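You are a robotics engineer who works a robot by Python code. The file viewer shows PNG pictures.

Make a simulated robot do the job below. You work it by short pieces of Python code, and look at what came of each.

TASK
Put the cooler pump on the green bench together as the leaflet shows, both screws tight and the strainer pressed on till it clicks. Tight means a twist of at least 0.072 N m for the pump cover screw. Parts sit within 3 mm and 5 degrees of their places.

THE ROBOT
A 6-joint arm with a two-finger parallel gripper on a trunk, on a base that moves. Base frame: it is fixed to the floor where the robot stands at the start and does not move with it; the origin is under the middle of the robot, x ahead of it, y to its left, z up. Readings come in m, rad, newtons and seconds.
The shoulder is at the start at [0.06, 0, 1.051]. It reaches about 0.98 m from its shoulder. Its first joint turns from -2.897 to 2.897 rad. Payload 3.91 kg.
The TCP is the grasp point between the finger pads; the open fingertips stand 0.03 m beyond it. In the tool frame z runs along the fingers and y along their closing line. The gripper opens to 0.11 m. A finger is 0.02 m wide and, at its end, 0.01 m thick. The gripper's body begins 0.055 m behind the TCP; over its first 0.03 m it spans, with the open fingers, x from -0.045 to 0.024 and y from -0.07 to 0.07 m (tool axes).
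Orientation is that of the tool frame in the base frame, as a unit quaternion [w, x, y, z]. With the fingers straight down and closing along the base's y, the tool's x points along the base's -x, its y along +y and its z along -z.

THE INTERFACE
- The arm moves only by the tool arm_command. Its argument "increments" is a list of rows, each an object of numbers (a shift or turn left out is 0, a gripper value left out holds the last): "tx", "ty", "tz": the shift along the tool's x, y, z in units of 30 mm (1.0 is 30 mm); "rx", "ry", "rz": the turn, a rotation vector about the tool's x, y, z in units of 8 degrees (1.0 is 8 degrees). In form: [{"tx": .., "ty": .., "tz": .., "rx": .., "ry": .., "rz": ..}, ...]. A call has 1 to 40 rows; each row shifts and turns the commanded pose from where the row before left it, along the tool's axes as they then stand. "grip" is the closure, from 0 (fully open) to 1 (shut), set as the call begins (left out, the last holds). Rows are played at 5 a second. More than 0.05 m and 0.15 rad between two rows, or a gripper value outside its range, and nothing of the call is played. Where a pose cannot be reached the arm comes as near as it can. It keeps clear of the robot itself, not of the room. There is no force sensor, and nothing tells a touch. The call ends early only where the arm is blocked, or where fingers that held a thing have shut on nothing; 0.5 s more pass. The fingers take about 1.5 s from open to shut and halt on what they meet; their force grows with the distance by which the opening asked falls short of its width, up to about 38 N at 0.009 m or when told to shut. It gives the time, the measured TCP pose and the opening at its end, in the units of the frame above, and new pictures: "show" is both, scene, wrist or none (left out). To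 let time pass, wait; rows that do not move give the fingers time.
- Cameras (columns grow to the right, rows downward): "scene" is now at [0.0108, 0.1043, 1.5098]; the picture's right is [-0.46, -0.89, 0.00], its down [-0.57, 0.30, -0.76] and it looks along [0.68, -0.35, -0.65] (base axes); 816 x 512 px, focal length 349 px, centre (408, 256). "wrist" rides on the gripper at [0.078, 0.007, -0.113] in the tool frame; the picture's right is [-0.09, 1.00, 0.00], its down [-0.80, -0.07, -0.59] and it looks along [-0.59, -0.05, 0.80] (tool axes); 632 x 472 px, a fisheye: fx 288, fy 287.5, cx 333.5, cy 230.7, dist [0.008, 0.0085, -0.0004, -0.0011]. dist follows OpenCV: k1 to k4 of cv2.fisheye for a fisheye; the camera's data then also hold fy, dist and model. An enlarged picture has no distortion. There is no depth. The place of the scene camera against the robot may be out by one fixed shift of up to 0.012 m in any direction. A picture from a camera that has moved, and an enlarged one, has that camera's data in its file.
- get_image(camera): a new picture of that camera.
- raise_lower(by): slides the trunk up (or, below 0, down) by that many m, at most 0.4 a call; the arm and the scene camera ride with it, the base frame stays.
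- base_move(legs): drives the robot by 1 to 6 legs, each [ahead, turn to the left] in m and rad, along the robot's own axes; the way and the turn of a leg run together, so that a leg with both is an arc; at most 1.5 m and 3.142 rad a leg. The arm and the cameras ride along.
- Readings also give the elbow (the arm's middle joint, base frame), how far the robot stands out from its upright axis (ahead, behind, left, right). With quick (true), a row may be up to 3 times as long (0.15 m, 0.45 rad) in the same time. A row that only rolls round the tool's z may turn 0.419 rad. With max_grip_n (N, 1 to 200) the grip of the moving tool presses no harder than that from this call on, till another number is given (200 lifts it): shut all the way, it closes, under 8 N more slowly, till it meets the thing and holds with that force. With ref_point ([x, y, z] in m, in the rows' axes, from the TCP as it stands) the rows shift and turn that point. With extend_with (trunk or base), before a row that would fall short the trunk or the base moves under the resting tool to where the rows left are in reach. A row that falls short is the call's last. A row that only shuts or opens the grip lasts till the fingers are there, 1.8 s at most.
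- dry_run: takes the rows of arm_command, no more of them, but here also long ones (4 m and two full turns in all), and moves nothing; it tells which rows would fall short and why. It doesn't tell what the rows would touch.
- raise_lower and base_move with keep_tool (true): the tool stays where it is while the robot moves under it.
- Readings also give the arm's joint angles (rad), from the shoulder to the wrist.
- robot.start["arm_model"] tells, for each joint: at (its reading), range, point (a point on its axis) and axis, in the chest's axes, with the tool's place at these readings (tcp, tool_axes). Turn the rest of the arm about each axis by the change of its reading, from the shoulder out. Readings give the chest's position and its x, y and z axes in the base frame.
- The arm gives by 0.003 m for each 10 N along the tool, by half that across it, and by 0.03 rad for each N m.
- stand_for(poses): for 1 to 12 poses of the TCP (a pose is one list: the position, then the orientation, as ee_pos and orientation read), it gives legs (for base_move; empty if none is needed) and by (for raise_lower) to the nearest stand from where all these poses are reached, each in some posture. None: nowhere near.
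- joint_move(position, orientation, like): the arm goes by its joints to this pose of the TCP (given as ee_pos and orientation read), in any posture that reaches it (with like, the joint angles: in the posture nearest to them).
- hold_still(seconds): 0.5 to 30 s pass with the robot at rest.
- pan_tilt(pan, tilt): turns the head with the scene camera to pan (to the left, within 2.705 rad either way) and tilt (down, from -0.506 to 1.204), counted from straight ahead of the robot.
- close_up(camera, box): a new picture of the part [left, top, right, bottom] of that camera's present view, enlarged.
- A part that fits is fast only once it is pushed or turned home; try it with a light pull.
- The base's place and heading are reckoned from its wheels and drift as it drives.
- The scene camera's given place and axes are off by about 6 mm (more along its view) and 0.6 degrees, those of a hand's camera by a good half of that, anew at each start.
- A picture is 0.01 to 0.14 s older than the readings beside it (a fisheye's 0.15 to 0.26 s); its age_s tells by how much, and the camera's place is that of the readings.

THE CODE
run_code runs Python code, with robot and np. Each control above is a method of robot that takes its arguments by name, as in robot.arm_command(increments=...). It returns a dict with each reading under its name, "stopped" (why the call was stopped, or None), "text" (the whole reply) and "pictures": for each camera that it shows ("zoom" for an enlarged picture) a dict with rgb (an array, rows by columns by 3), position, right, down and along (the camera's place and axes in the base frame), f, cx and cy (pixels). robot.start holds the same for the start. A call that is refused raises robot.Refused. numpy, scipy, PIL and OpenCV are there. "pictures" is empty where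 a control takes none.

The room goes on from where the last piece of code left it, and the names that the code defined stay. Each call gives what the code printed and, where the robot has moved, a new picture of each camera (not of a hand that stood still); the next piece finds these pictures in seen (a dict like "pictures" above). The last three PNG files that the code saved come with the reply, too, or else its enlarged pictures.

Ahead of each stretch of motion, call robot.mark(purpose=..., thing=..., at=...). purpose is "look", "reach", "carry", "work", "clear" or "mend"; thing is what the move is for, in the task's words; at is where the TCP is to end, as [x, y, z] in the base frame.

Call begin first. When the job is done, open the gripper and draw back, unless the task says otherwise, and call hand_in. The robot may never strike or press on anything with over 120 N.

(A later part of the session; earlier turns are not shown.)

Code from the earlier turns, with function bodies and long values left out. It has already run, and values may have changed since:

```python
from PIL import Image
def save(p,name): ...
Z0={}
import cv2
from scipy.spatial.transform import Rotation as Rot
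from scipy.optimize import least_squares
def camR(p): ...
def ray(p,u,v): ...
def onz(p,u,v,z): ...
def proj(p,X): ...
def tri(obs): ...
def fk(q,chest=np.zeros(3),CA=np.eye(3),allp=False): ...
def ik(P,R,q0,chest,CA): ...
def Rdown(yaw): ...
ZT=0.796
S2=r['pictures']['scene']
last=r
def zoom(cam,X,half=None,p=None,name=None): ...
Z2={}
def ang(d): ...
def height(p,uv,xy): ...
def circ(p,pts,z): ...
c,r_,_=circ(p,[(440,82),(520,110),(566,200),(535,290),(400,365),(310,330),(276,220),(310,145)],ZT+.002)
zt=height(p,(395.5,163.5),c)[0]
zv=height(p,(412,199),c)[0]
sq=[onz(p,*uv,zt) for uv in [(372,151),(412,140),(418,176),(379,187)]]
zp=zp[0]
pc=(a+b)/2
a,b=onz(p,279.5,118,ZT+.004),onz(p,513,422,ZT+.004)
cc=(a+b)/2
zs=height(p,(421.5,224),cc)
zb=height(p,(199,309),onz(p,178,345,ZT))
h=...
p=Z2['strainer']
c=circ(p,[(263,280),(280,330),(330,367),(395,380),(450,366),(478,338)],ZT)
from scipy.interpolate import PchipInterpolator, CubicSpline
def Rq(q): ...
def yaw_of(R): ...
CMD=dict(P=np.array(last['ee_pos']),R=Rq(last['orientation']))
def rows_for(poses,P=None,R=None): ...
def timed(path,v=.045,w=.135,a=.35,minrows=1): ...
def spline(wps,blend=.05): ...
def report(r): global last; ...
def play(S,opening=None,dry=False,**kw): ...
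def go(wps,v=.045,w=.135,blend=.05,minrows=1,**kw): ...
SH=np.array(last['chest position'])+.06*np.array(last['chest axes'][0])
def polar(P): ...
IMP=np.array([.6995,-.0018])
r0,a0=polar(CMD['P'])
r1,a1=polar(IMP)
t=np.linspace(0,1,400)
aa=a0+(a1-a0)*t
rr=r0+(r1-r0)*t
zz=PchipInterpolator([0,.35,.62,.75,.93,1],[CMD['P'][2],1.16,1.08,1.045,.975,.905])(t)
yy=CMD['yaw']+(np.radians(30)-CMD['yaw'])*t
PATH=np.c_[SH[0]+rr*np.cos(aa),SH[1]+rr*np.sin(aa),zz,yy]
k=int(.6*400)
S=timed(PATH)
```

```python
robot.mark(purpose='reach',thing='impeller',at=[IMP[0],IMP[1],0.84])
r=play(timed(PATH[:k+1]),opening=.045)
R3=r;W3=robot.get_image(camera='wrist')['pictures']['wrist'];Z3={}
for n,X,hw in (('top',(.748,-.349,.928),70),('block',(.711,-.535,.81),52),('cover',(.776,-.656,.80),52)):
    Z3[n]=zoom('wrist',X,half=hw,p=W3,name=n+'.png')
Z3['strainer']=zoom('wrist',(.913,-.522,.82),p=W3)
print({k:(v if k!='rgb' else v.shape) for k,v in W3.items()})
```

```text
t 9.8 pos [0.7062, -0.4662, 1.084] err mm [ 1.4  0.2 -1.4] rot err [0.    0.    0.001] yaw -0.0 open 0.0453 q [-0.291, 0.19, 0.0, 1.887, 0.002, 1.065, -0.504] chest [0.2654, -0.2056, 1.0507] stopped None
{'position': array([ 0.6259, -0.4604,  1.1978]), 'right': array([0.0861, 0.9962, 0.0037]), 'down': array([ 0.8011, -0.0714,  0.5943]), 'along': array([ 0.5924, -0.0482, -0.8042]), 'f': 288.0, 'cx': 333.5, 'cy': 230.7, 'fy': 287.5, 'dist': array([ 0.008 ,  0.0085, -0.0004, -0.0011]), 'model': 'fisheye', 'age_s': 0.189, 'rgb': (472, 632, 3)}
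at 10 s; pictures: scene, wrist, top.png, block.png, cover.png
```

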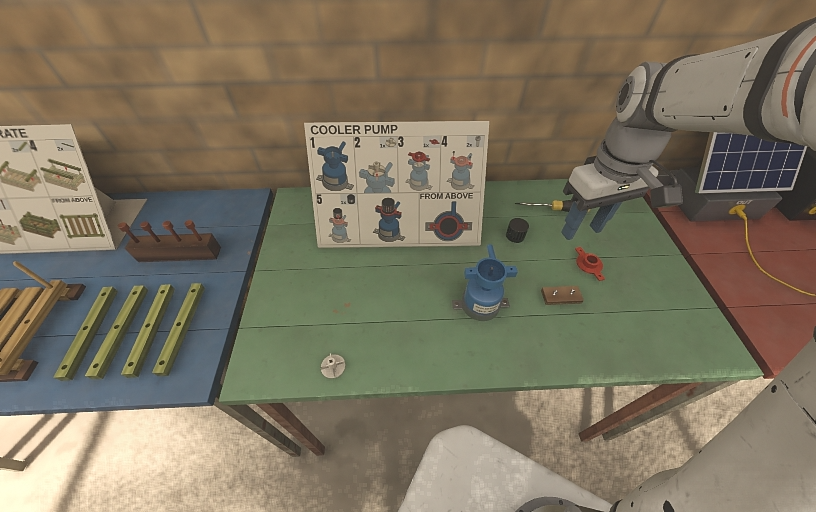

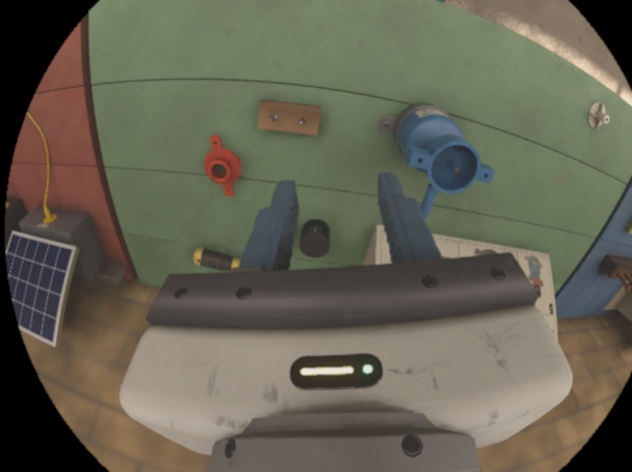

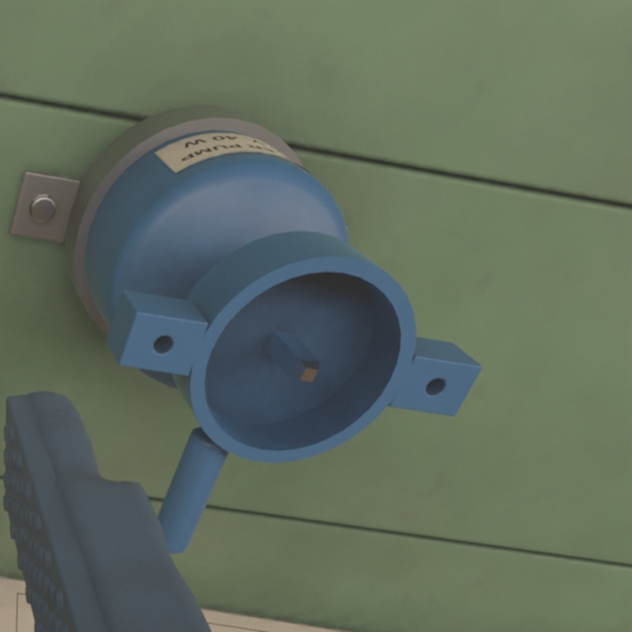

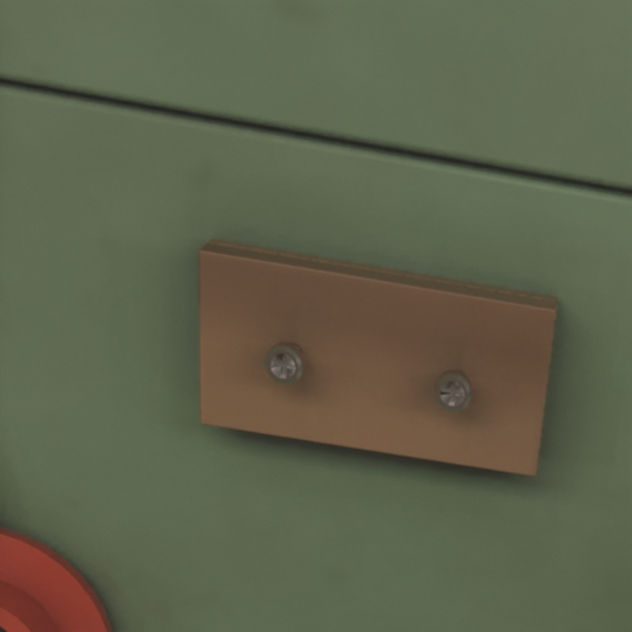

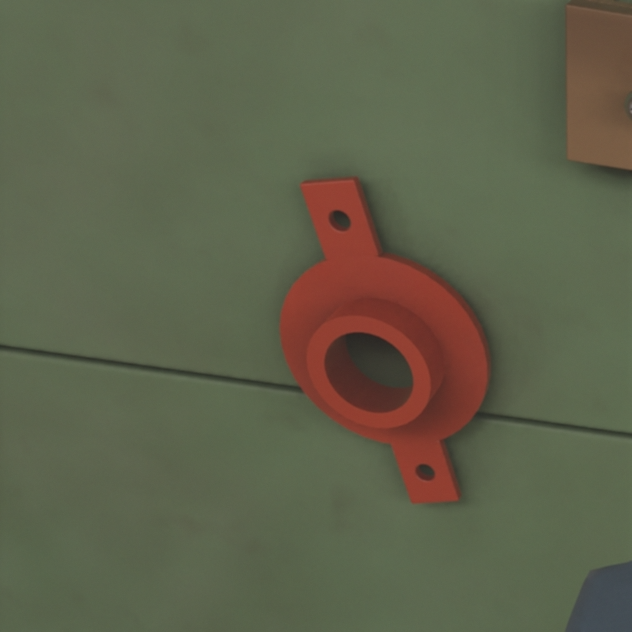

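```python
g=robot.get_image(camera='wrist');print(g['text'],g.keys());print({k:(v if k!='rgb' else v.shape) for k,v in g['pictures']['wrist'].items()})
print(R3['text'])
g=robot.get_image(camera='scene');S3=g['pictures']['scene'];print({k:(v if k!='rgb' else v.shape) for k,v in S3.items()})
print(fk(R3['joint angles'],np.array(R3['chest position']),np.array(R3['chest axes']).T))
Z3['fing']=robot.close_up(camera='wrist',box=[250,150,430,280])['pictures']['zoom'];save(Z3['fing'],'a.png')
Z3['sfing']=zoom('scene',CMD['P'],half=45,p=S3,name='b.png')
Z3['imp']=zoom('wrist',(.6995,0,.81),half=30,p=W3,name='c.png')
CMD3=dict(CMD)
```

```text
taken dict_keys(['stopped', 'text', 'taken', 'pictures'])
{'position': array([ 0.6259, -0.4604,  1.1978]), 'right': array([0.0861, 0.9962, 0.0037]), 'down': array([ 0.8011, -0.0714,  0.5943]), 'along': array([ 0.5924, -0.0482, -0.8042]), 'f': 288.0, 'cx': 333.5, 'cy': 230.7, 'fy': 287.5, 'dist': array([ 0.008 ,  0.0085, -0.0004, -0.0011]), 'model': 'fisheye', 'age_s': 0.189, 'rgb': (472, 632, 3)}
time_s: 9.8
ee_pos: [0.7062, -0.4662, 1.084]
orientation: [0.0, 0.0, 1.0, 0.0]
opening: 0.0453
joint angles: [-0.291, 0.19, 0.0, 1.887, 0.002, 1.065, -0.504]
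elbow: [0.4042, -0.3032, 1.4369]
joints allow a turn about the tool's z of: [3.491, -2.443]
trunk travel left (down, up): [-0.475, 0.135]
robot x, y, heading: [0.2658, -0.2073, -0.795]
stands out: [0.552, 0.26, 0.275, 0.263]
chest position: [0.2654, -0.2056, 1.0507]
chest axes: [[0.7026, -0.7116, 0.0], [0.7116, 0.7026, 0.0], [0.0, 0.0, 1.0]]
head pan, tilt: [0.501, 0.901]
{'position': array([ 0.4012, -0.0712,  1.4914]), 'right': array([-0.287 , -0.9579,  0.    ]), 'down': array([-0.7502,  0.2248, -0.6218]), 'along': array([ 0.5956, -0.1785, -0.7832]), 'f': 349.3, 'cx': 408.0, 'cy': 256.0, 'age_s': 0.035, 'rgb': (512, 816, 3)}
(array([ 0.7065, -0.4661,  1.0853]), array([[-1.    , -0.0023,  0.0006],
       [-0.0023,  1.    ,  0.0017],
       [-0.0006,  0.0017, -1.    ]]))
at 10 s; pictures: a.png, b.png, c.png
```

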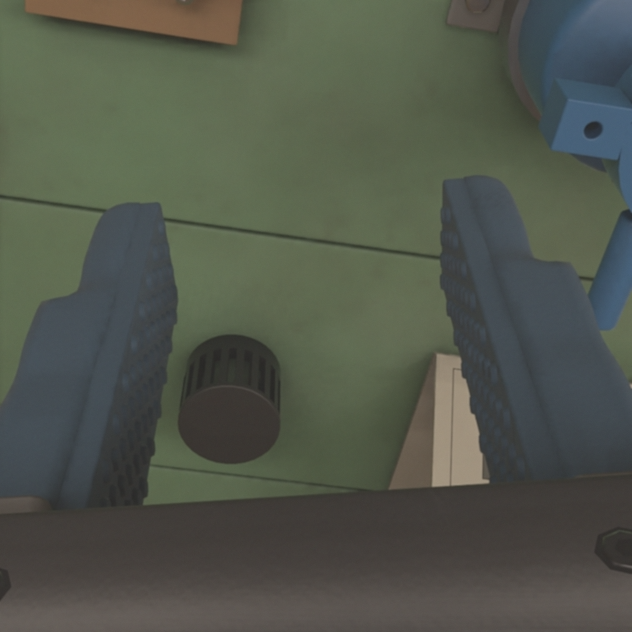

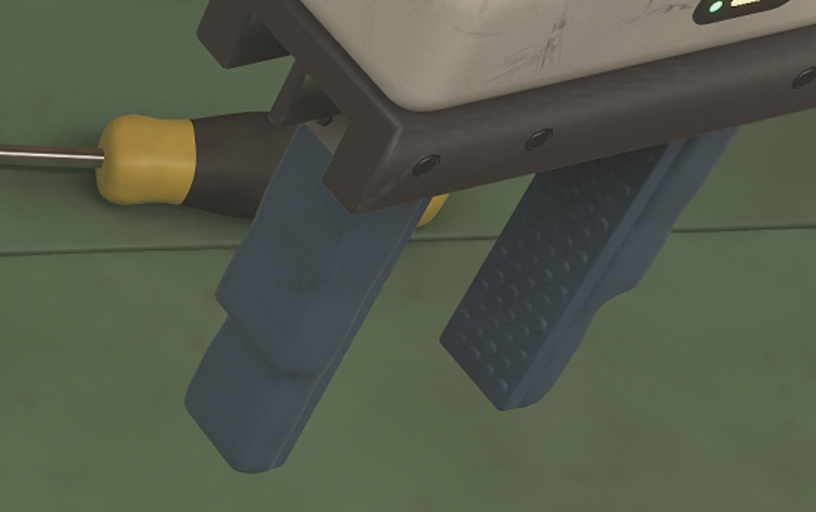

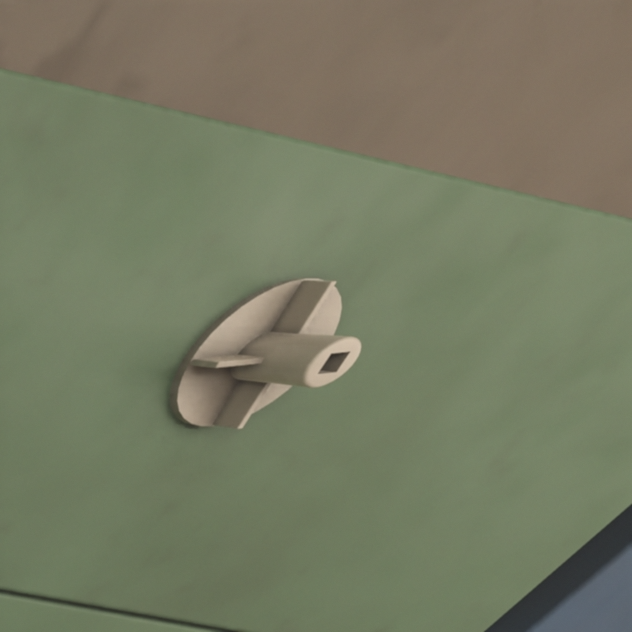

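```python
r=play(timed(PATH[k:]))
LOG=[]
def snap(r=None):
    r=r or last
    W=robot.get_image(camera='wrist')['pictures']['wrist'];S=robot.get_image(camera='scene')['pictures']['scene']
    d=dict(W=W,S=S,r=r,cmd=dict(CMD),Z={});LOG.append(d);return d
LOG.append(dict(W=W3,S=S3,r=R3,cmd=CMD3,Z=Z3))
L4=snap()
L4['Z']['w']=zoom('wrist',(IMP[0],IMP[1],.825),half=85,p=L4['W'],name='a.png')
L4['Z']['s']=zoom('scene',(IMP[0],IMP[1],.845),half=55,p=L4['S'],name='b.png')
for d in LOG:
    c=d['cmd'];print(c['R'].T@(d['W']['position']-c['P']),c['R'].T@(d['W']['position']-d['r']['ee_pos']),Rot.from_matrix(c['R'].T@camR(d['W'])).as_rotvec())
```

```text
t 13.2 pos [0.6986, -0.0033, 0.9061] err mm [-0.9 -1.5  1.1] rot err [ 0.001  -0.0039  0.0003] yaw 30.02 open 0.0453 q [-1.354, 0.471, 0.0, 2.047, 0.0, 0.621, 0.037] chest [0.2655, -0.2056, 1.0507] stopped None
[ 0.0789  0.0059 -0.1124] [ 0.0803  0.0057 -0.1138] [-0.4852 -0.5225  1.5953]
[ 0.0799  0.0065 -0.1141] [ 0.0784  0.0074 -0.113 ] [-0.4846 -0.5282  1.5956]
at 13 s; pictures: scene, wrist, a.png, b.png
```

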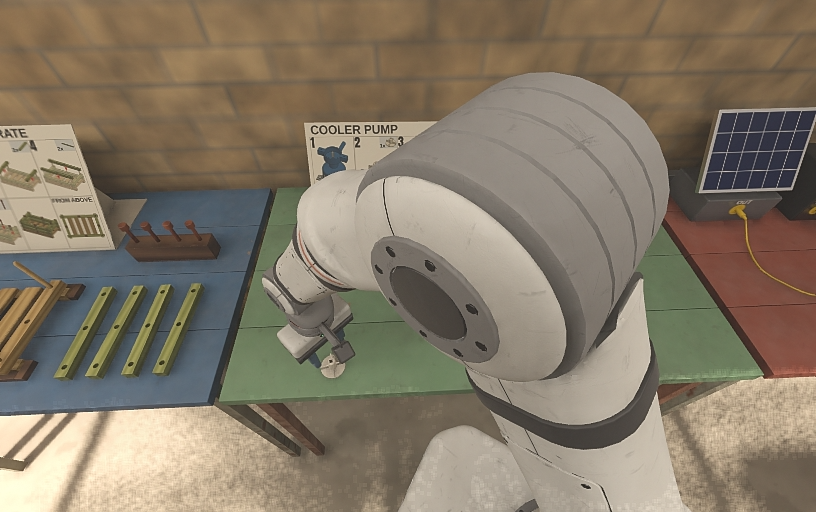

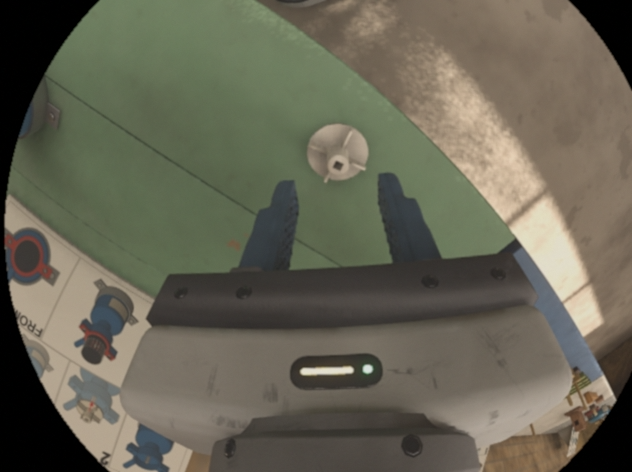

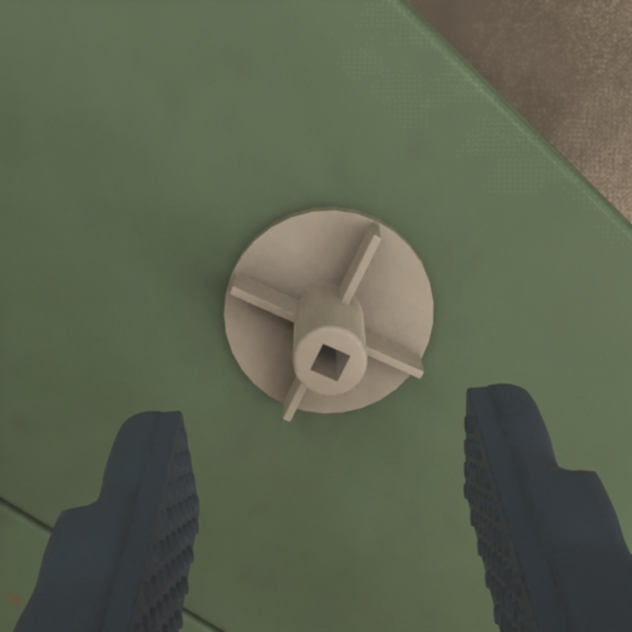

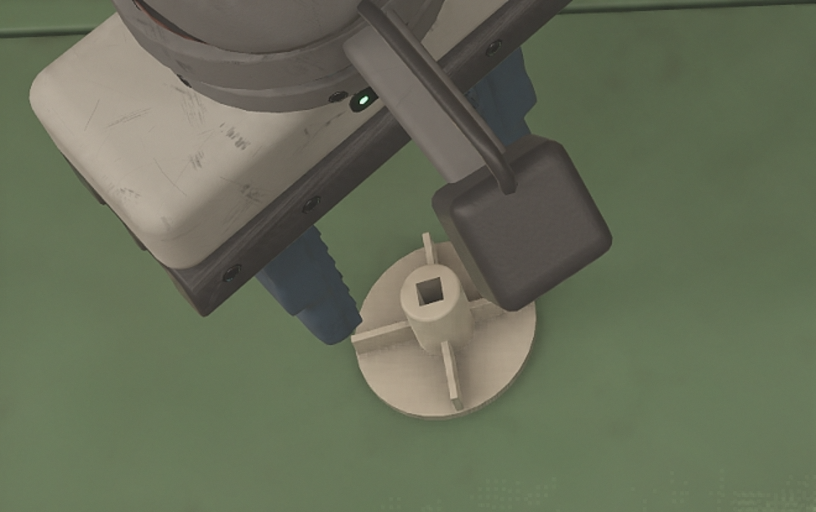

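```python
ZG=robot.close_up(camera='wrist',box=[220,250,520,400])['pictures']['zoom'];save(ZG,'a.png')
def crop(p,box,s,name,marks=()):
    im=Image.fromarray(np.asarray(p['rgb']).astype(np.uint8)).crop(box);im=im.resize((im.width*s,im.height*s),Image.BICUBIC);a=np.array(im)
    for u,v in marks: cv2.drawMarker(a,(int((u+.5-box[0])*s),int((v+.5-box[1])*s)),(255,0,0),cv2.MARKER_CROSS,10,1)
    Image.fromarray(a).save(name)
ZF=robot.close_up(camera='wrist',box=[280,160,395,230])['pictures']['zoom'];save(ZF,'b.png')
```

```text
at 13 s; pictures: a.png, b.png
```

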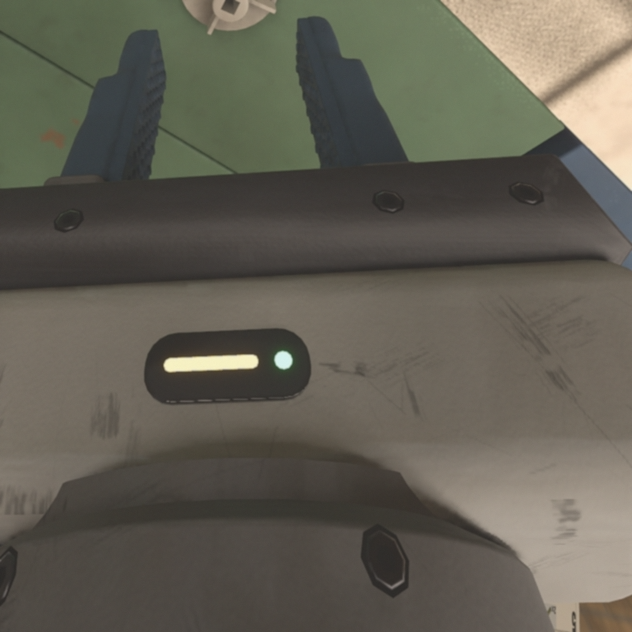

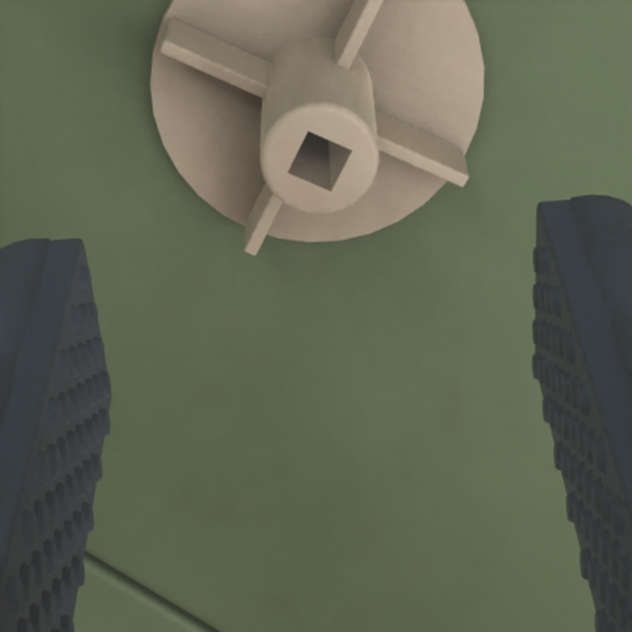

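```python
OBS=[]  # (stop index, cam, name, normalised xy, sigma)
def ob(i,cam,p,sig=1.5,**pts):
    for n,(u,v) in pts.items(): OBS.append((i,cam,n,np.array([(u-p['cx'])/p['f'],(v-p['cy'])/p['f']]),sig/p['f']))
ob(0,'s',Z2['top'],hL=(169,221),hR=(654,202),shaft=(418.5,190))
ob(0,'s',Z2['pump'],boltR=(520,328))
ob(0,'s',Z2['cover'],cF=(279.5,118),cN=(513,422),cTop=(421.5,224))
ob(0,'s',Z2['block'],sL=(299,182),sR=(506,174),bBL=(141,133),bBR=(561,117),bFR=(632,290),bFL=(199,309))
ob(0,'s',Z2['imp'],hub=(395.5,163.5),vPY=(268,240),vMY=(552,160),vPX=(389,68),vMX=(437,336))
ob(0,'w',Z3['top'],hL=(435.5,386),hR=(163,344),shaft=(309,375),boltR=(42,210))
ob(0,'w',Z3['block'],sR=(283,366),sL=(452,393),bFR=(201,250),bFL=(556,309),bBL=(536,475),bBR=(201,423))
ob(0,'w',Z3['cover'],cN=(339.5,220),cF=(425,472),cTop=(369,372))
ob(0,'w',Z3['imp'],hub=(334,362))
ob(1,'w',L4['Z']['w'],hub=(330.5,362),vMX=(377,237),vPY=(421,374),vPX=(286,419),vMY=(232,290))
ob(0,'s',Z3['sfing'],sig=2.5,f_mn=(501,411),f_mf=(440,340),f_pn=(284,464))
ob(0,'s',Z3['sfing'],t_1=(427,165),t_2=(539,139),t_3=(806,76),t_led=(716,6))
ob(1,'s',L4['Z']['s'],t_1=(232,273),t_2=(310,204),t_3=(493,47),t_led=(364,100),t_4=(338,97))
ob(1,'w',ZG,t_1=(526,193),t_2=(388,202),t_3=(68,220),t_led=(283,360),t_4=(385,560))
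ob(1,'w',ZF,sig=3,f_mn=(81,238),f_pn=(538,203))
ob(1,'w',ZF,sig=8,f_mf=(107,378),f_pf=(536,342))
WP0=np.array([.0790,.0068,-.1133]);WR0=Rot.from_rotvec([-.485,-.5255,1.5955]).as_matrix()
SP0=np.array(S2['position']);SR0=Rot.from_matrix(camR(S2)).as_matrix()
def rv(w): return Rot.from_rotvec(w).as_matrix()
def toolprior(d):
    c=d['cmd'];Rw=Rot.from_matrix(camR(d['W'])).as_matrix()@WR0.T;Pw=d['W']['position']-Rw@WP0
    Re=Rq(d['r']['orientation']);Pe=np.array(d['r']['ee_pos'])
    if d.get('contact'): return (Pw+Pe)/2,Rot.from_matrix([Rw,Re]).mean().as_matrix()
    return (Pw+Pe+c['P'])/3,Rot.from_matrix([Rw,Re,c['R']]).mean().as_matrix()
PAR={}
EXTRA=[]
def point(n,i,V,TP):
    if n.startswith('t_'): return TP[i][0]+TP[i][1]@V[n]
    if n.startswith('f_'):
        f=V['fing'];o=LOG[i]['r']['opening']
        return TP[i][0]+TP[i][1]@np.array([f[0]*(1 if n[3]=='n' else -1),(o/2+f[1])*(1 if n[2]=='p' else -1),f[2]])
    return V[n]
def BA(show=True):
    global TPOSE,SC,WC
    pri=dict(sp=(np.zeros(3),.01),sr=(np.zeros(3),.01),wp=(np.zeros(3),.003),wr=(np.zeros(3),.005),fing=(np.array([.01,.0004,.03]),.0005))
    stops=sorted({o[0] for o in OBS});TP0={i:toolprior(LOG[i]) for i in stops}
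    for i in stops: pri['p%d'%i]=(np.zeros(3),.0005);pri['r%d'%i]=(np.zeros(3),.002)
    V0={k:PAR.get(k,v[0]) for k,v in pri.items()}
    for i,cam,n,xy,s in OBS:
        if n in V0 or n.startswith('f_'): continue
        if n in PAR: V0[n]=PAR[n];continue
        P,R=TP0[i];o,Rc=(SP0,SR0) if cam=='s' else (P+R@WP0,R@WR0);d=Rc@np.r_[xy,1]
        if n.startswith('t_'): V0[n]=np.array([.024,0,-.06]) if n[2] in '1234l' else np.array([0,0,.035])
        else: V0[n]=o+d*(.83-o[2])/d[2]
    keys=list(V0)
    def unpack(x):
        V={k:x[3*j:3*j+3] for j,k in enumerate(keys)}
        TP={i:(TP0[i][0]+V['p%d'%i],rv(V['r%d'%i])@TP0[i][1]) for i in stops}
        return V,TP,(SP0+V['sp'],rv(V['sr'])@SR0),(WP0+V['wp'],rv(V['wr'])@WR0)
    def res(x):
        V,TP,sc,wc=unpack(x);out=[]
        for i,cam,n,xy,s in OBS:
            o,Rc=sc if cam=='s' else (TP[i][0]+TP[i][1]@wc[0],TP[i][1]@wc[1])
            c=Rc.T@(point(n,i,V,TP)-o);out.append((c[:2]/c[2]-xy)/s)
        for k,(m,s) in pri.items(): out.append((V[k]-m)/s)
        for e in EXTRA: out.append(np.atleast_1d(e(V)))
        return np.concatenate(out)
    s=least_squares(res,np.concatenate([V0[k] for k in keys]),x_scale=.001,loss='soft_l1',f_scale=2)
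    V,TPOSE,SC,WC=unpack(s.x);PAR.update(V)
    sd=np.sqrt(np.diag(np.linalg.pinv(s.jac.T@s.jac)))
    e=s.fun[:2*len(OBS)].reshape(-1,2);print('rms',np.sqrt((e**2).mean()).round(2),'big',[(o[0],o[1],o[2],x.round(1)) for o,x in zip(OBS,e) if np.abs(x).max()>2.2])
    for j,k in enumerate(keys):
        if show is True or (show and k in show): print(k,V[k],(sd[3*j:3*j+3]*1e3).round(2))
EXTRA.append(lambda V:[(V['hL'][2]-V['hR'][2])/.0001,(V['cF'][2]-V['cN'][2])/.0001,(V['sL'][2]-V['sR'][2])/.0001,(V['bBL'][2]-V['bFR'][2])/.0001,(V['bBR'][2]-V['bFL'][2])/.0001,(V['vPX'][2]-V['vMX'][2])/.0001,(V['vPY'][2]-V['vMY'][2])/.0001,((V['hub'][2]-.0268)-(V['cF'][2]-.003))/.0007,((V['hub'][2]-.0268)-(V['bFL'][2]-.0132))/.0007])
BA()
```

```text
rms 0.47 big [(1, 'w', 'f_pf', array([-0.1,  2.5]))]
sp [ 0.0007 -0.0013  0.0037] [2.3  1.51 1.58]
sr [ 0.005  -0.005   0.0035] [1.61 3.83 2.21]
wp [ 0.0009 -0.0023 -0.001 ] [0.74 0.49 0.82]
wr [ 0.0027 -0.0045 -0.0006] [2.62 3.9  2.53]
fing [0.0095 0.0008 0.03  ] [0.26 0.2  0.49]
p0 [-0.0001 -0.     -0.0001] [0.49 0.5  0.5 ]
r0 [-0.0025  0.0013 -0.0004] [2.06 1.75 1.79]
p1 [0.0001 0.     0.0001] [0.49 0.5  0.5 ]
r1 [ 0.0033 -0.0006  0.0009] [2.24 1.7  1.96]
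hL [ 0.761  -0.3055  0.9345] [0.76 0.53 1.08]
hR [ 0.7414 -0.3845  0.9345] [0.77 0.6  1.08]
shaft [ 0.7512 -0.345   0.9406] [0.77 0.55 1.13]
boltR [ 0.7399 -0.3983  0.806 ] [1.28 0.83 1.83]
cF [ 0.8226 -0.6513  0.8045] [2.   1.92 1.87]
cN [ 0.7401 -0.6502  0.8045] [1.68 1.84 1.87]
cTop [ 0.7804 -0.6497  0.8201] [2.03 2.31 2.69]
sL [ 0.7215 -0.5117  0.8257] [1.28 1.01 1.5 ]
sR [ 0.7119 -0.5503  0.8257] [1.32 1.13 1.5 ]
bBL [ 0.7455 -0.4953  0.8149] [1.36 1.01 1.54]
bBR [ 0.7258 -0.5763  0.8143] [1.44 1.33 1.58]
bFR [ 0.6874 -0.5662  0.8149] [1.33 1.19 1.55]
bFL [ 0.7074 -0.4858  0.8143] [1.26 0.99 1.58]
hub [0.7033 0.0011 0.8279] [1.   0.66 1.71]
vPY [0.705  0.0258 0.8084] [1.35 0.85 2.98]
vMY [ 0.7051 -0.0223  0.8084] [1.34 0.63 2.98]
vPX [0.7292 0.0017 0.8086] [1.47 0.73 2.89]
vMX [0.6808 0.0013 0.8086] [1.16 0.72 2.88]
t_1 [ 0.0241  0.0457 -0.0646] [0.61 0.4  0.75]
t_2 [ 0.0239  0.0252 -0.0646] [0.6  0.39 0.75]
t_3 [ 0.0234 -0.0253 -0.0641] [0.63 0.49 0.83]
t_led [ 0.0257  0.0066 -0.0885] [0.67 0.42 0.75]
t_4 [ 0.0306  0.0126 -0.106 ] [0.78 0.45 0.77]
at 13 s; pictures: none, as the robot has not moved
```

```python
EXTRA.append(lambda V:np.r_[((V['vPX']+V['vMX']+V['vPY']+V['vMY'])/4-V['hub'])[:2]/.0001,((V['hL']+V['hR'])/2-V['shaft'])[:2]/.0001,(np.linalg.norm(V['hL']-V['hR'])-np.linalg.norm(V['cF']-V['cN']))/.0001,(V['t_2'][1]+V['t_3'][1])/.0002,(V['t_1'][[0,2]]-V['t_3'][[0,2]])/.0001,(V['t_2'][[0,2]]-V['t_3'][[0,2]])/.0001])
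BA()
print(np.linalg.norm(PAR['hL']-PAR['hR']),ang(PAR['hL']-PAR['hR']),ang(PAR['vPY']-PAR['vMY']),ang(PAR['vPX']-PAR['vMX']),TPOSE[1][0]-CMD['P'])
```

```text
rms 0.52 big [(1, 'w', 'f_pf', array([-0. ,  2.3]))]
sp [ 0.0023 -0.0005  0.0043] [2.05 1.36 1.48]
sr [ 0.0048 -0.0027  0.0015] [1.5  3.4  1.99]
wp [ 0.0004 -0.0024 -0.0011] [0.65 0.28 0.77]
wr [ 0.0018 -0.0017  0.0011] [1.9  3.45 2.22]
fing [0.0094 0.0007 0.03  ] [0.26 0.19 0.49]
p0 [-0.0001 -0.0001 -0.0004] [0.48 0.5  0.53]
r0 [-0.0033  0.0014 -0.0005] [1.99 1.71 1.75]
p1 [0.0001 0.0001 0.0004] [0.48 0.5  0.53]
r1 [ 0.0042 -0.      0.0012] [2.34 1.64 2.  ]
hL [ 0.7612 -0.3056  0.9338] [0.7  0.49 1.05]
hR [ 0.7414 -0.385   0.9338] [0.71 0.57 1.05]
shaft [ 0.7513 -0.3453  0.9399] [0.68 0.51 1.07]
boltR [ 0.7395 -0.3985  0.8054] [1.15 0.8  1.79]
cF [ 0.8212 -0.6513  0.8042] [1.57 1.65 1.71]
cN [ 0.7393 -0.6504  0.8042] [1.47 1.64 1.71]
cTop [ 0.7793 -0.6497  0.82  ] [1.76 2.12 2.58]
sL [ 0.7208 -0.5119  0.8253] [1.12 0.95 1.43]
sR [ 0.7112 -0.5505  0.8253] [1.15 1.05 1.43]
bBL [ 0.7449 -0.4955  0.8145] [1.18 0.94 1.47]
bBR [ 0.725  -0.5765  0.8138] [1.24 1.2  1.45]
bFR [ 0.6866 -0.5663  0.8145] [1.16 1.11 1.47]
bFL [ 0.7068 -0.4861  0.8138] [1.09 0.92 1.45]
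hub [0.7038 0.0013 0.8273] [0.87 0.62 1.5 ]
vPY [0.7038 0.0252 0.8115] [1.13 0.76 2.28]
vMY [ 0.7038 -0.0225  0.8115] [1.1  0.61 2.28]
vPX [0.7278 0.0013 0.8115] [1.2  0.68 2.2 ]
vMX [0.6798 0.001  0.8115] [0.98 0.67 2.19]
t_1 [ 0.0236  0.0456 -0.0645] [0.51 0.26 0.69]
t_2 [ 0.0236  0.0251 -0.0645] [0.51 0.18 0.69]
t_3 [ 0.0236 -0.025  -0.0645] [0.5  0.17 0.68]
t_led [ 0.0253  0.0065 -0.0885] [0.6  0.23 0.71]
t_4 [ 0.0302  0.0125 -0.106 ] [0.72 0.25 0.73]
0.08184622324232603 75.98142639954722 90.04058349434938 0.3672442858169195 [-0.0004 -0.0006  0.0011]
at 13 s; pictures: none, as the robot has not moved
```

```python
y=np.radians(30)
robot.mark(purpose='reach',thing='impeller',at=[.7039,.0015,.8442])
go([(.7039,.0015,.875,y),(.7039,.0015,.8442,y)],v=.02)
def hold(opening=None,n=1,**kw): return play(np.array([np.r_[CMD['P'],CMD['yaw']]]*n),opening=opening,**kw)
hold(0.,max_grip_n=20)
L5=snap()
L5['Z']['w']=zoom('wrist',(.7039,.0015,.815),half=65,p=L5['W'],name='a.png')
L5['Z']['s']=zoom('scene',(.70,0,.845),half=55,p=L5['S'],name='b.png')
```

```text
t 14.5 pos [0.7028, 0.0012, 0.8454] err mm [-1.1 -0.3  1.2] rot err [ 0.0005 -0.0019  0.0003] yaw 30.02 open 0.0453 q [-1.356, 0.604, 0.0, 2.044, 0.0, 0.492, 0.038] chest [0.2655, -0.2055, 1.0507] stopped None
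t 16.7 pos [0.7025, 0.0016, 0.8451] err mm [-1.4  0.1  0.9] rot err [ 0.0005 -0.0019  0.0003] yaw 30.02 open 0.0144 q [-1.356, 0.604, 0.0, 2.044, 0.0, 0.49, 0.038] chest [0.2654, -0.2056, 1.0507] stopped None
at 17 s; pictures: scene, wrist, a.png, b.png
```

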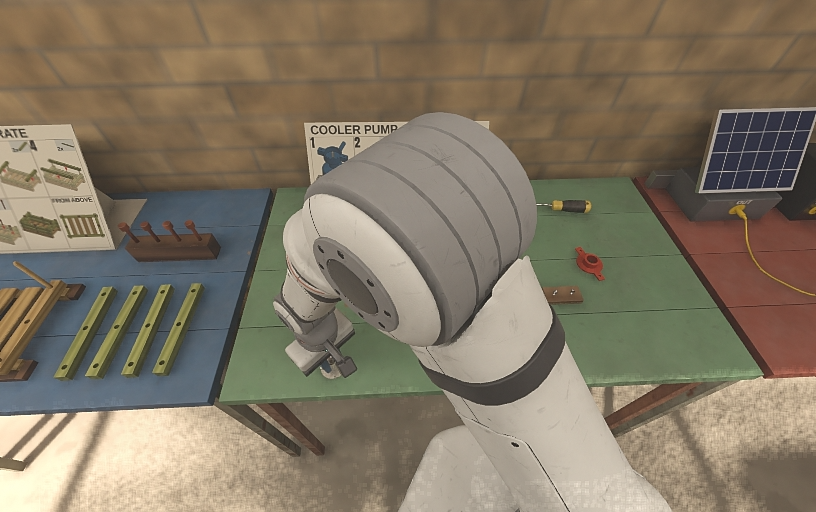

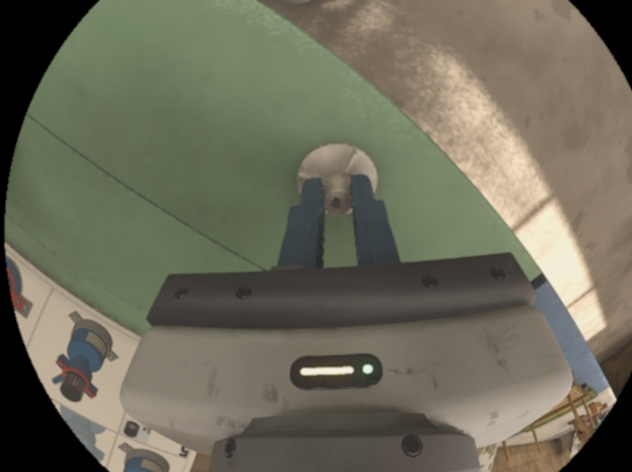

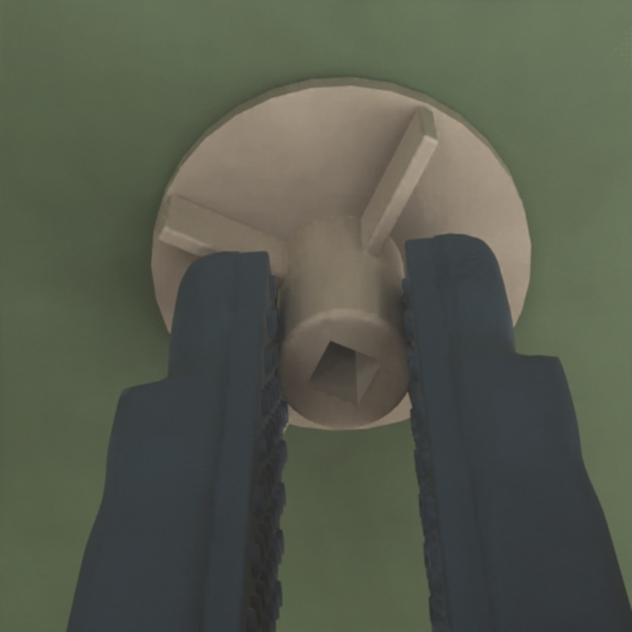

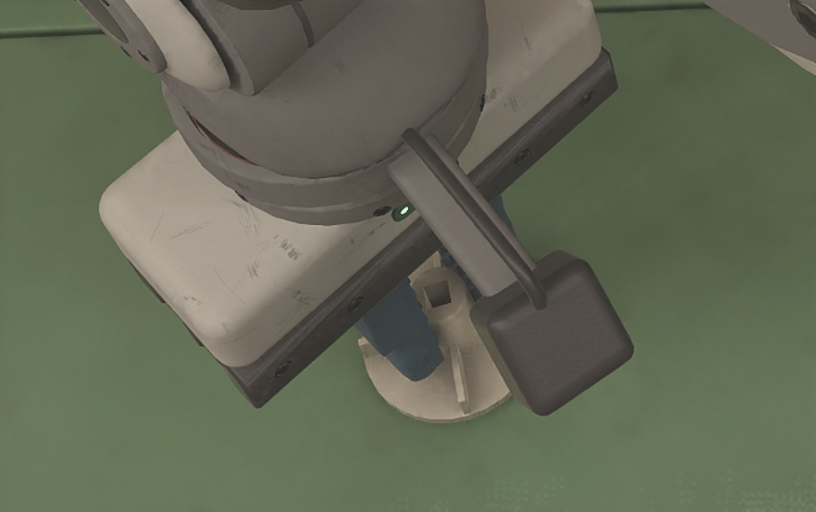

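```python
ob(2,'s',L5['Z']['s'],t_1=(282,369),t_2=(354.5,305),t_3=(521,156),t_led=(404,210.5),t_4=(381,211),t_hub=(437.5,293.5),t_vMX=(463,404),t_vPY=(360,341))
ob(2,'w',L5['Z']['w'],t_hub=(344,372),t_vMX=(432,139),t_vMY=(163,233))
ob(2,'w',L5['Z']['w'],sig=3,f_mn=(267,251),f_pn=(405,241))
BA(show=['t_hub','t_vMX','wp','hub','p2','shaft'])
print('held hub in world',TPOSE[2][0]+TPOSE[2][1]@PAR['t_hub'],TPOSE[2][0]-CMD['P'])
def cal(p,cam,i=None):
    """picture with calibrated pose; wrist with i=None is in the tool frame"""
    q=dict(p)
    o,R=SC if cam=='s' else (WC if i is None else (TPOSE[i][0]+TPOSE[i][1]@WC[0],TPOSE[i][1]@WC[1]))
    q.update(position=o,right=R[:,0],down=R[:,1],along=R[:,2]);return q
p=cal(L5['Z']['w'],'w');zh=PAR['t_hub'][2]
h=onz(p,344,372,zh);a=onz(p,432,139,zh+.0158);b=onz(p,163,233,zh+.0158);print(h,a,b,ang(a-h),ang(b-h),ang(a-b))
print(circ(p,[(345,85),(250,108),(178,180),(151,265),(165,333),(531,250),(518,315),(495,155),(340,429)],zh+.0248))
```

```text
rms 0.5 big [(1, 'w', 'f_pf', array([0. , 2.4]))]
wp [ 0.0006 -0.0023 -0.0013] [0.61 0.26 0.75]
p2 [-0.0003 -0.0002 -0.    ] [0.43 0.39 0.48]
shaft [ 0.7513 -0.3452  0.9401] [0.65 0.48 1.05]
hub [0.704  0.0014 0.8276] [0.78 0.5  1.45]
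t_hub [-0.0011 -0.0002  0.0187] [1.73 0.25 2.97]
t_vMX [0.0196 0.012  0.0352] [1.45 0.24 3.56]
held hub in world [0.7038 0.0018 0.8262] [-0.0011 -0.0001  0.0007]
[-0.0011 -0.0001  0.0187] [0.0198 0.0119 0.0345] [ 0.0109 -0.021   0.0345] 30.064273449177886 -60.26567208119866 74.78282692840537
(array([-0.0009, -0.0002,  0.0435]), np.float64(0.02475), np.float64(0.00029))
at 17 s; pictures: none, as the robot has not moved
```

```python
y1=np.radians(15.9)
robot.mark(purpose='carry',thing='impeller',at=[.7503,-.3455,.961])
go([(.706,-.005,.93,y),(.738,-.22,1.025,np.radians(20)),(.7503,-.3455,1.03,y1),(.7503,-.3455,.993,y1)],v=.04,blend=.06)
L6=snap()
L6['Z']['w']=zoom('wrist',(.7513,-.3452,.945),half=95,p=L6['W'],name='a.png')
L6['Z']['s']=zoom('scene',(.7483,-.349,.935),half=40,p=L6['S'],name='b.png')
L6['Z']['g']=zoom('scene',CMD['P']+[-.02,0,.06],half=55,p=L6['S'],name='c.png')
```

```text
t 19.9 pos [0.7507, -0.3466, 0.9916] err mm [ 0.4 -1.1 -1.4] rot err [-0.0003  0.002  -0.0005] yaw 15.87 open 0.0138 q [-0.574, 0.311, 0.0, 2.007, 0.002, 0.827, -0.496] chest [0.2655, -0.2056, 1.0507] stopped None
at 20 s; pictures: scene, wrist, a.png, b.png, c.png
```

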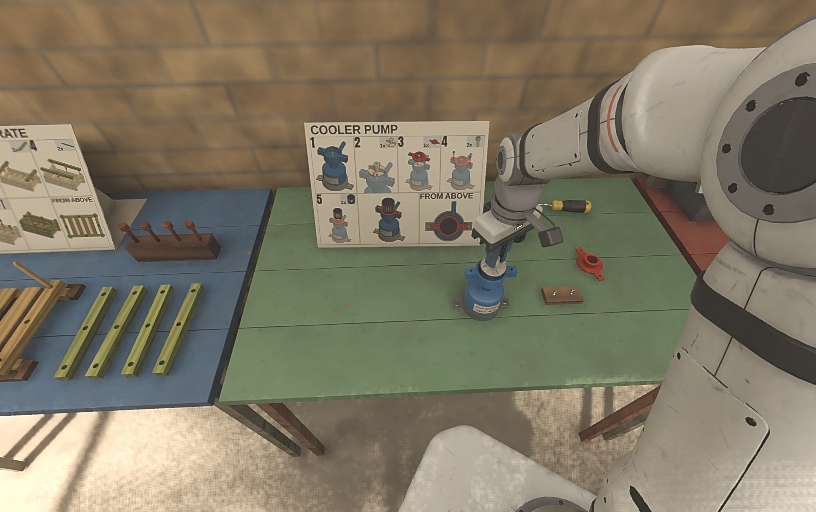

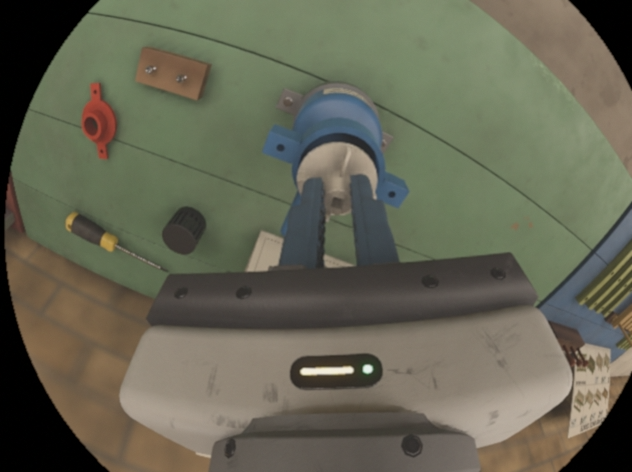

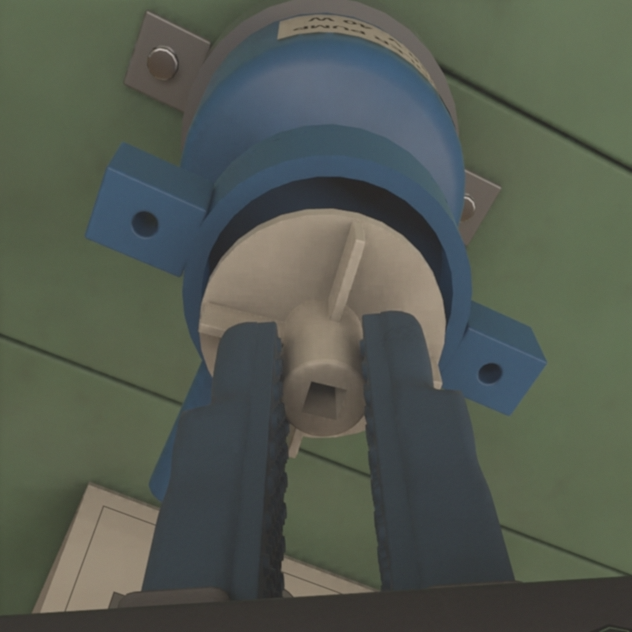

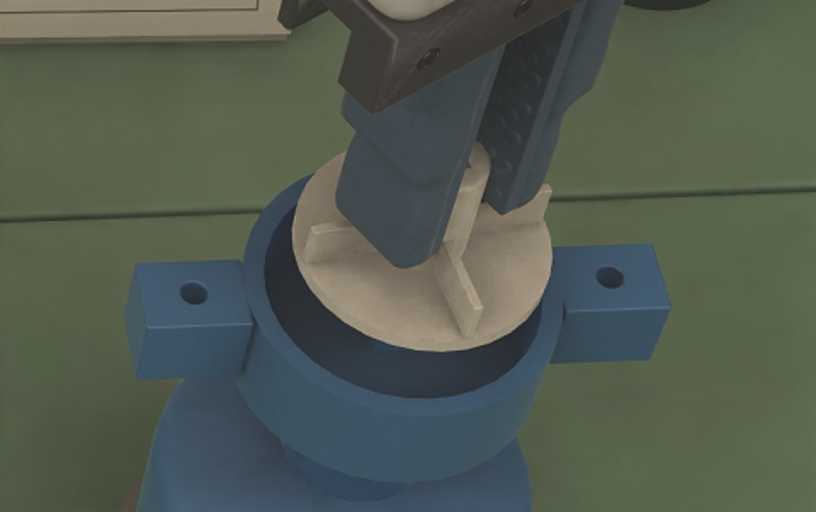

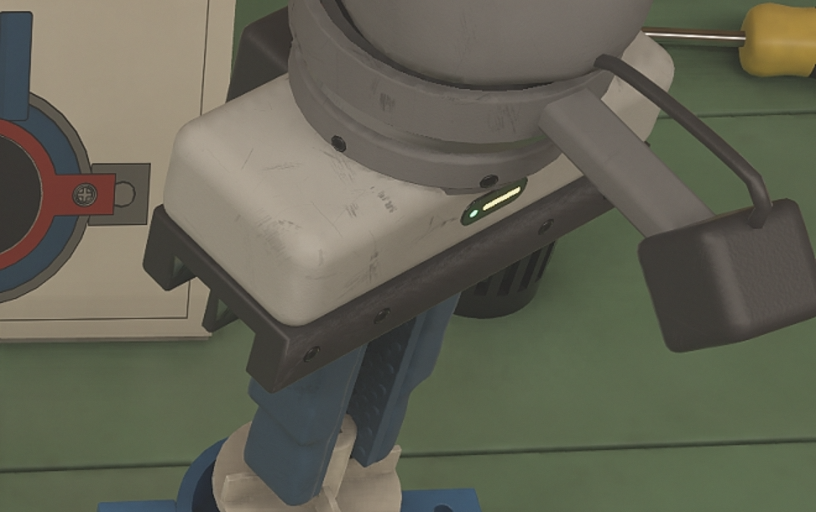

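```python
Z=L6['Z']
ob(3,'s',Z['g'],t_1=(311,353.5),t_2=(381,315.5),t_3=(546,227),t_led=(473.5,214),t_4=(489,180.5))
ob(3,'s',Z['s'],hL=(193.5,293),hR=(609.5,277),t_wMX=(479,308),t_wPY=(314,229),t_wMY=(550,187))
ob(3,'s',Z['s'],sig=2.5,f_mn=(501,214),f_pn=(436,255))
ob(3,'w',Z['w'],hL=(490,373),hR=(145.5,223.5),boltR=(161,64),t_hub2=(321.5,401),t_wMX=(360,238),t_wMY=(198,327),t_wPX=(291,456))
ob(3,'w',Z['w'],sig=3,f_mn=(276,321),f_pn=(362,315))
Z['block']=zoom('wrist',(.716,-.531,.82),half=52,p=L6['W'],name='a.png')
Z['cover']=zoom('wrist',(.78,-.651,.81),half=52,p=L6['W'],name='b.png')
Z['w2']=zoom('wrist',CMD['P']-[0,0,.035],half=52,p=L6['W'],name='c.png')
Z['strainer']=zoom('wrist',(.917,-.518,.82),half=52,p=L6['W'])
Z['driver']=zoom('wrist',(.98,-.68,.82),half=70,p=L6['W'])
```

```text
at 20 s; pictures: a.png, b.png, c.png
```

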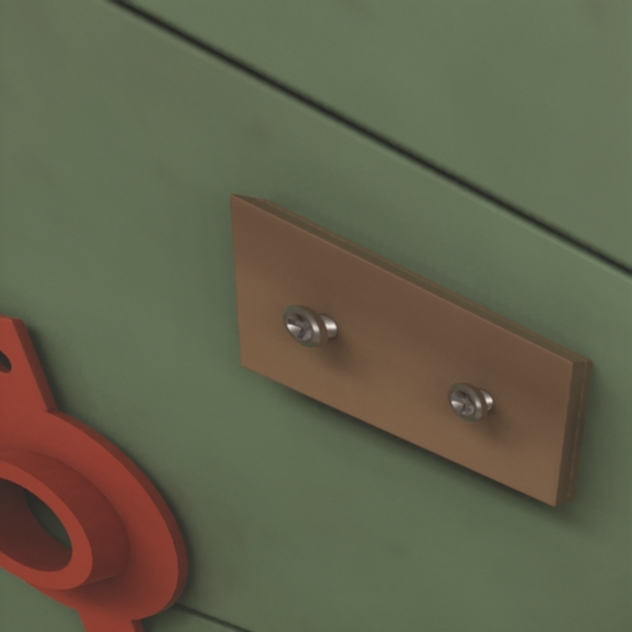

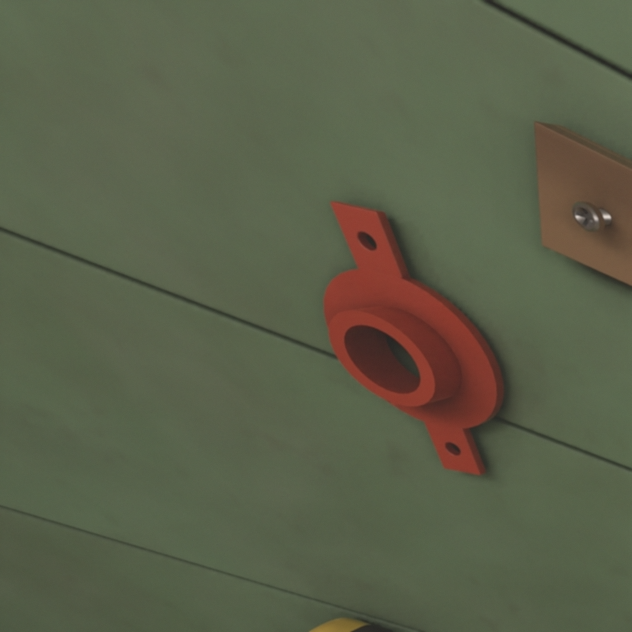

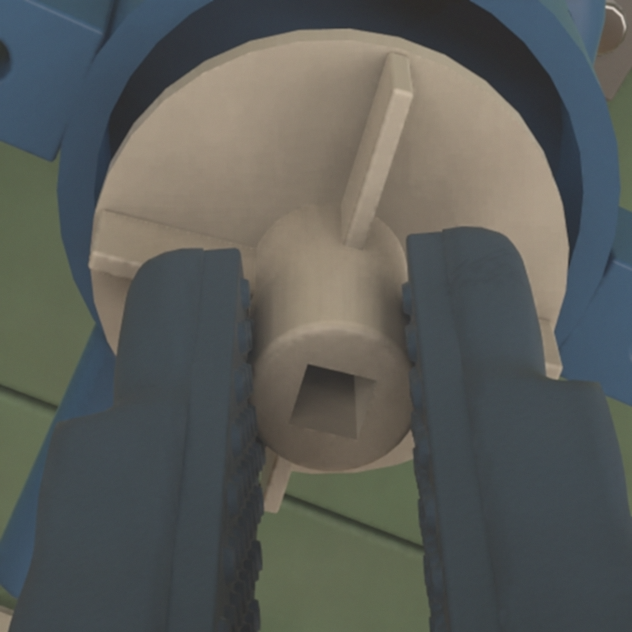

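```python
ob(3,'w',Z['block'],sR=(298,325),sL=(463,402),bFR=(230,196),bFL=(573,363),bBL=(556,506),bBR=(241,364))
ob(3,'w',Z['cover'],cN=(367,241),cF=(453,448.5),cTop=(383,360))
ob(3,'w',Z['w2'],sig=2,t_hub2=(333,401.5),t_wMX=(403,91),t_wMY=(90,261),t_wPX=(271,511))
def impsym(V):
    c=(V['t_wMX']+V['t_wPX'])/2;a=V['t_wMX']-V['t_wPX'];b=V['t_wMY']-V['t_wPY'];h=V['t_hub2']-c
    return np.r_[(c-(V['t_wMY']+V['t_wPY'])/2),np.linalg.norm(a)-np.linalg.norm(b),np.linalg.norm(a)-np.linalg.norm(V['vPX']-V['vMX']),a@b/.048,a@h/.048,b@h/.048,np.linalg.norm(h)-.0157]/.00012
EXTRA.append(impsym)
BA(show=['t_hub2','t_wMX','t_wPX','t_wMY','t_wPY','wp','wr','sp','sr','hub','p3','shaft','hL','hR','cF','cN','sL','sR','fing'])
P,R=TPOSE[3];w={k:P+R@PAR[k] for k in ('t_hub2','t_wMX','t_wPX','t_wMY','t_wPY')}
c=(w['t_wMX']+w['t_wPX']+w['t_wMY']+w['t_wPY'])/4;ax=w['t_hub2']-c;ax/=np.linalg.norm(ax)
print('true-cmd',P-CMD['P'],Rot.from_matrix(R@CMD['R'].T).as_rotvec())
print('axis',ax,'bottom',c-.011*ax,'rel shaft',c-.011*ax-PAR['shaft'],'head',ang(w['t_wPX']-w['t_wMX']),ang(w['t_wPY']-w['t_wMY']),'pump',ang(PAR['hL']-PAR['hR']))
```

```text
rms 0.54 big [(1, 'w', 'f_pf', array([-0. ,  2.5]))]
sp [0.0027 0.0004 0.0045] [1.81 1.2  1.32]
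sr [ 0.0041 -0.0024  0.0002] [1.34 2.92 1.68]
wp [ 0.0008 -0.0026 -0.0012] [0.57 0.24 0.7 ]
wr [-0.     -0.0031  0.    ] [1.52 3.02 1.97]
fing [0.0095 0.0009 0.03  ] [0.26 0.14 0.49]
p3 [ 0.0001 -0.0001 -0.0002] [0.35 0.33 0.4 ]
hL [ 0.7607 -0.3053  0.9346] [0.53 0.36 0.82]
hR [ 0.7408 -0.3845  0.9346] [0.54 0.42 0.82]
shaft [ 0.7507 -0.3449  0.9408] [0.52 0.37 0.87]
cF [ 0.8193 -0.6496  0.807 ] [1.21 1.26 1.34]
cN [ 0.7377 -0.6486  0.807 ] [1.15 1.28 1.35]
sL [ 0.7198 -0.511   0.827 ] [0.87 0.73 1.12]
sR [ 0.7102 -0.5496  0.827 ] [0.9  0.82 1.12]
hub [0.7033 0.0012 0.8291] [0.66 0.47 1.11]
t_wMX [0.0227 0.0082 0.0323] [0.38 0.18 0.75]
t_wPY [-0.0079  0.0224  0.0321] [0.41 0.24 0.78]
t_wMY [ 0.0085 -0.0225  0.0325] [0.39 0.21 0.75]
t_hub2 [ 0.0003 -0.0001  0.0166] [0.41 0.19 0.73]
t_wPX [-0.0221 -0.0082  0.0323] [0.43 0.22 0.77]
true-cmd [ 0.0006 -0.0008 -0.0017] [0.0025 0.0009 0.0003]
axis [ 0.0029 -0.009   1.    ] bottom [ 0.7505 -0.3462  0.948 ] rel shaft [-0.0002 -0.0013  0.0072] head -4.1489026649201195 85.8748830905255 pump 75.87484417887224
at 20 s; pictures: none, as the robot has not moved
```

```python
y1=np.radians(5.9)
go([(.7505,-.3443,.988,y1)],v=.01,w=.08)
L7=snap();Z=L7['Z']
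Z['w']=zoom('wrist',(.7513,-.3452,.945),half=80,p=L7['W'],name='a.png')
Z['s']=zoom('scene',(.7483,-.349,.935),half=40,p=L7['S'],name='b.png')
```

```text
t 21.4 pos [0.7508, -0.3451, 0.988] err mm [ 0.3 -0.8  0. ] rot err [ 0.     0.    -0.001] yaw 5.84 open 0.0138 q [-0.578, 0.314, 0.0, 2.014, 0.002, 0.817, -0.318] chest [0.2655, -0.2056, 1.0506] stopped None
at 21 s; pictures: scene, wrist, a.png, b.png
```

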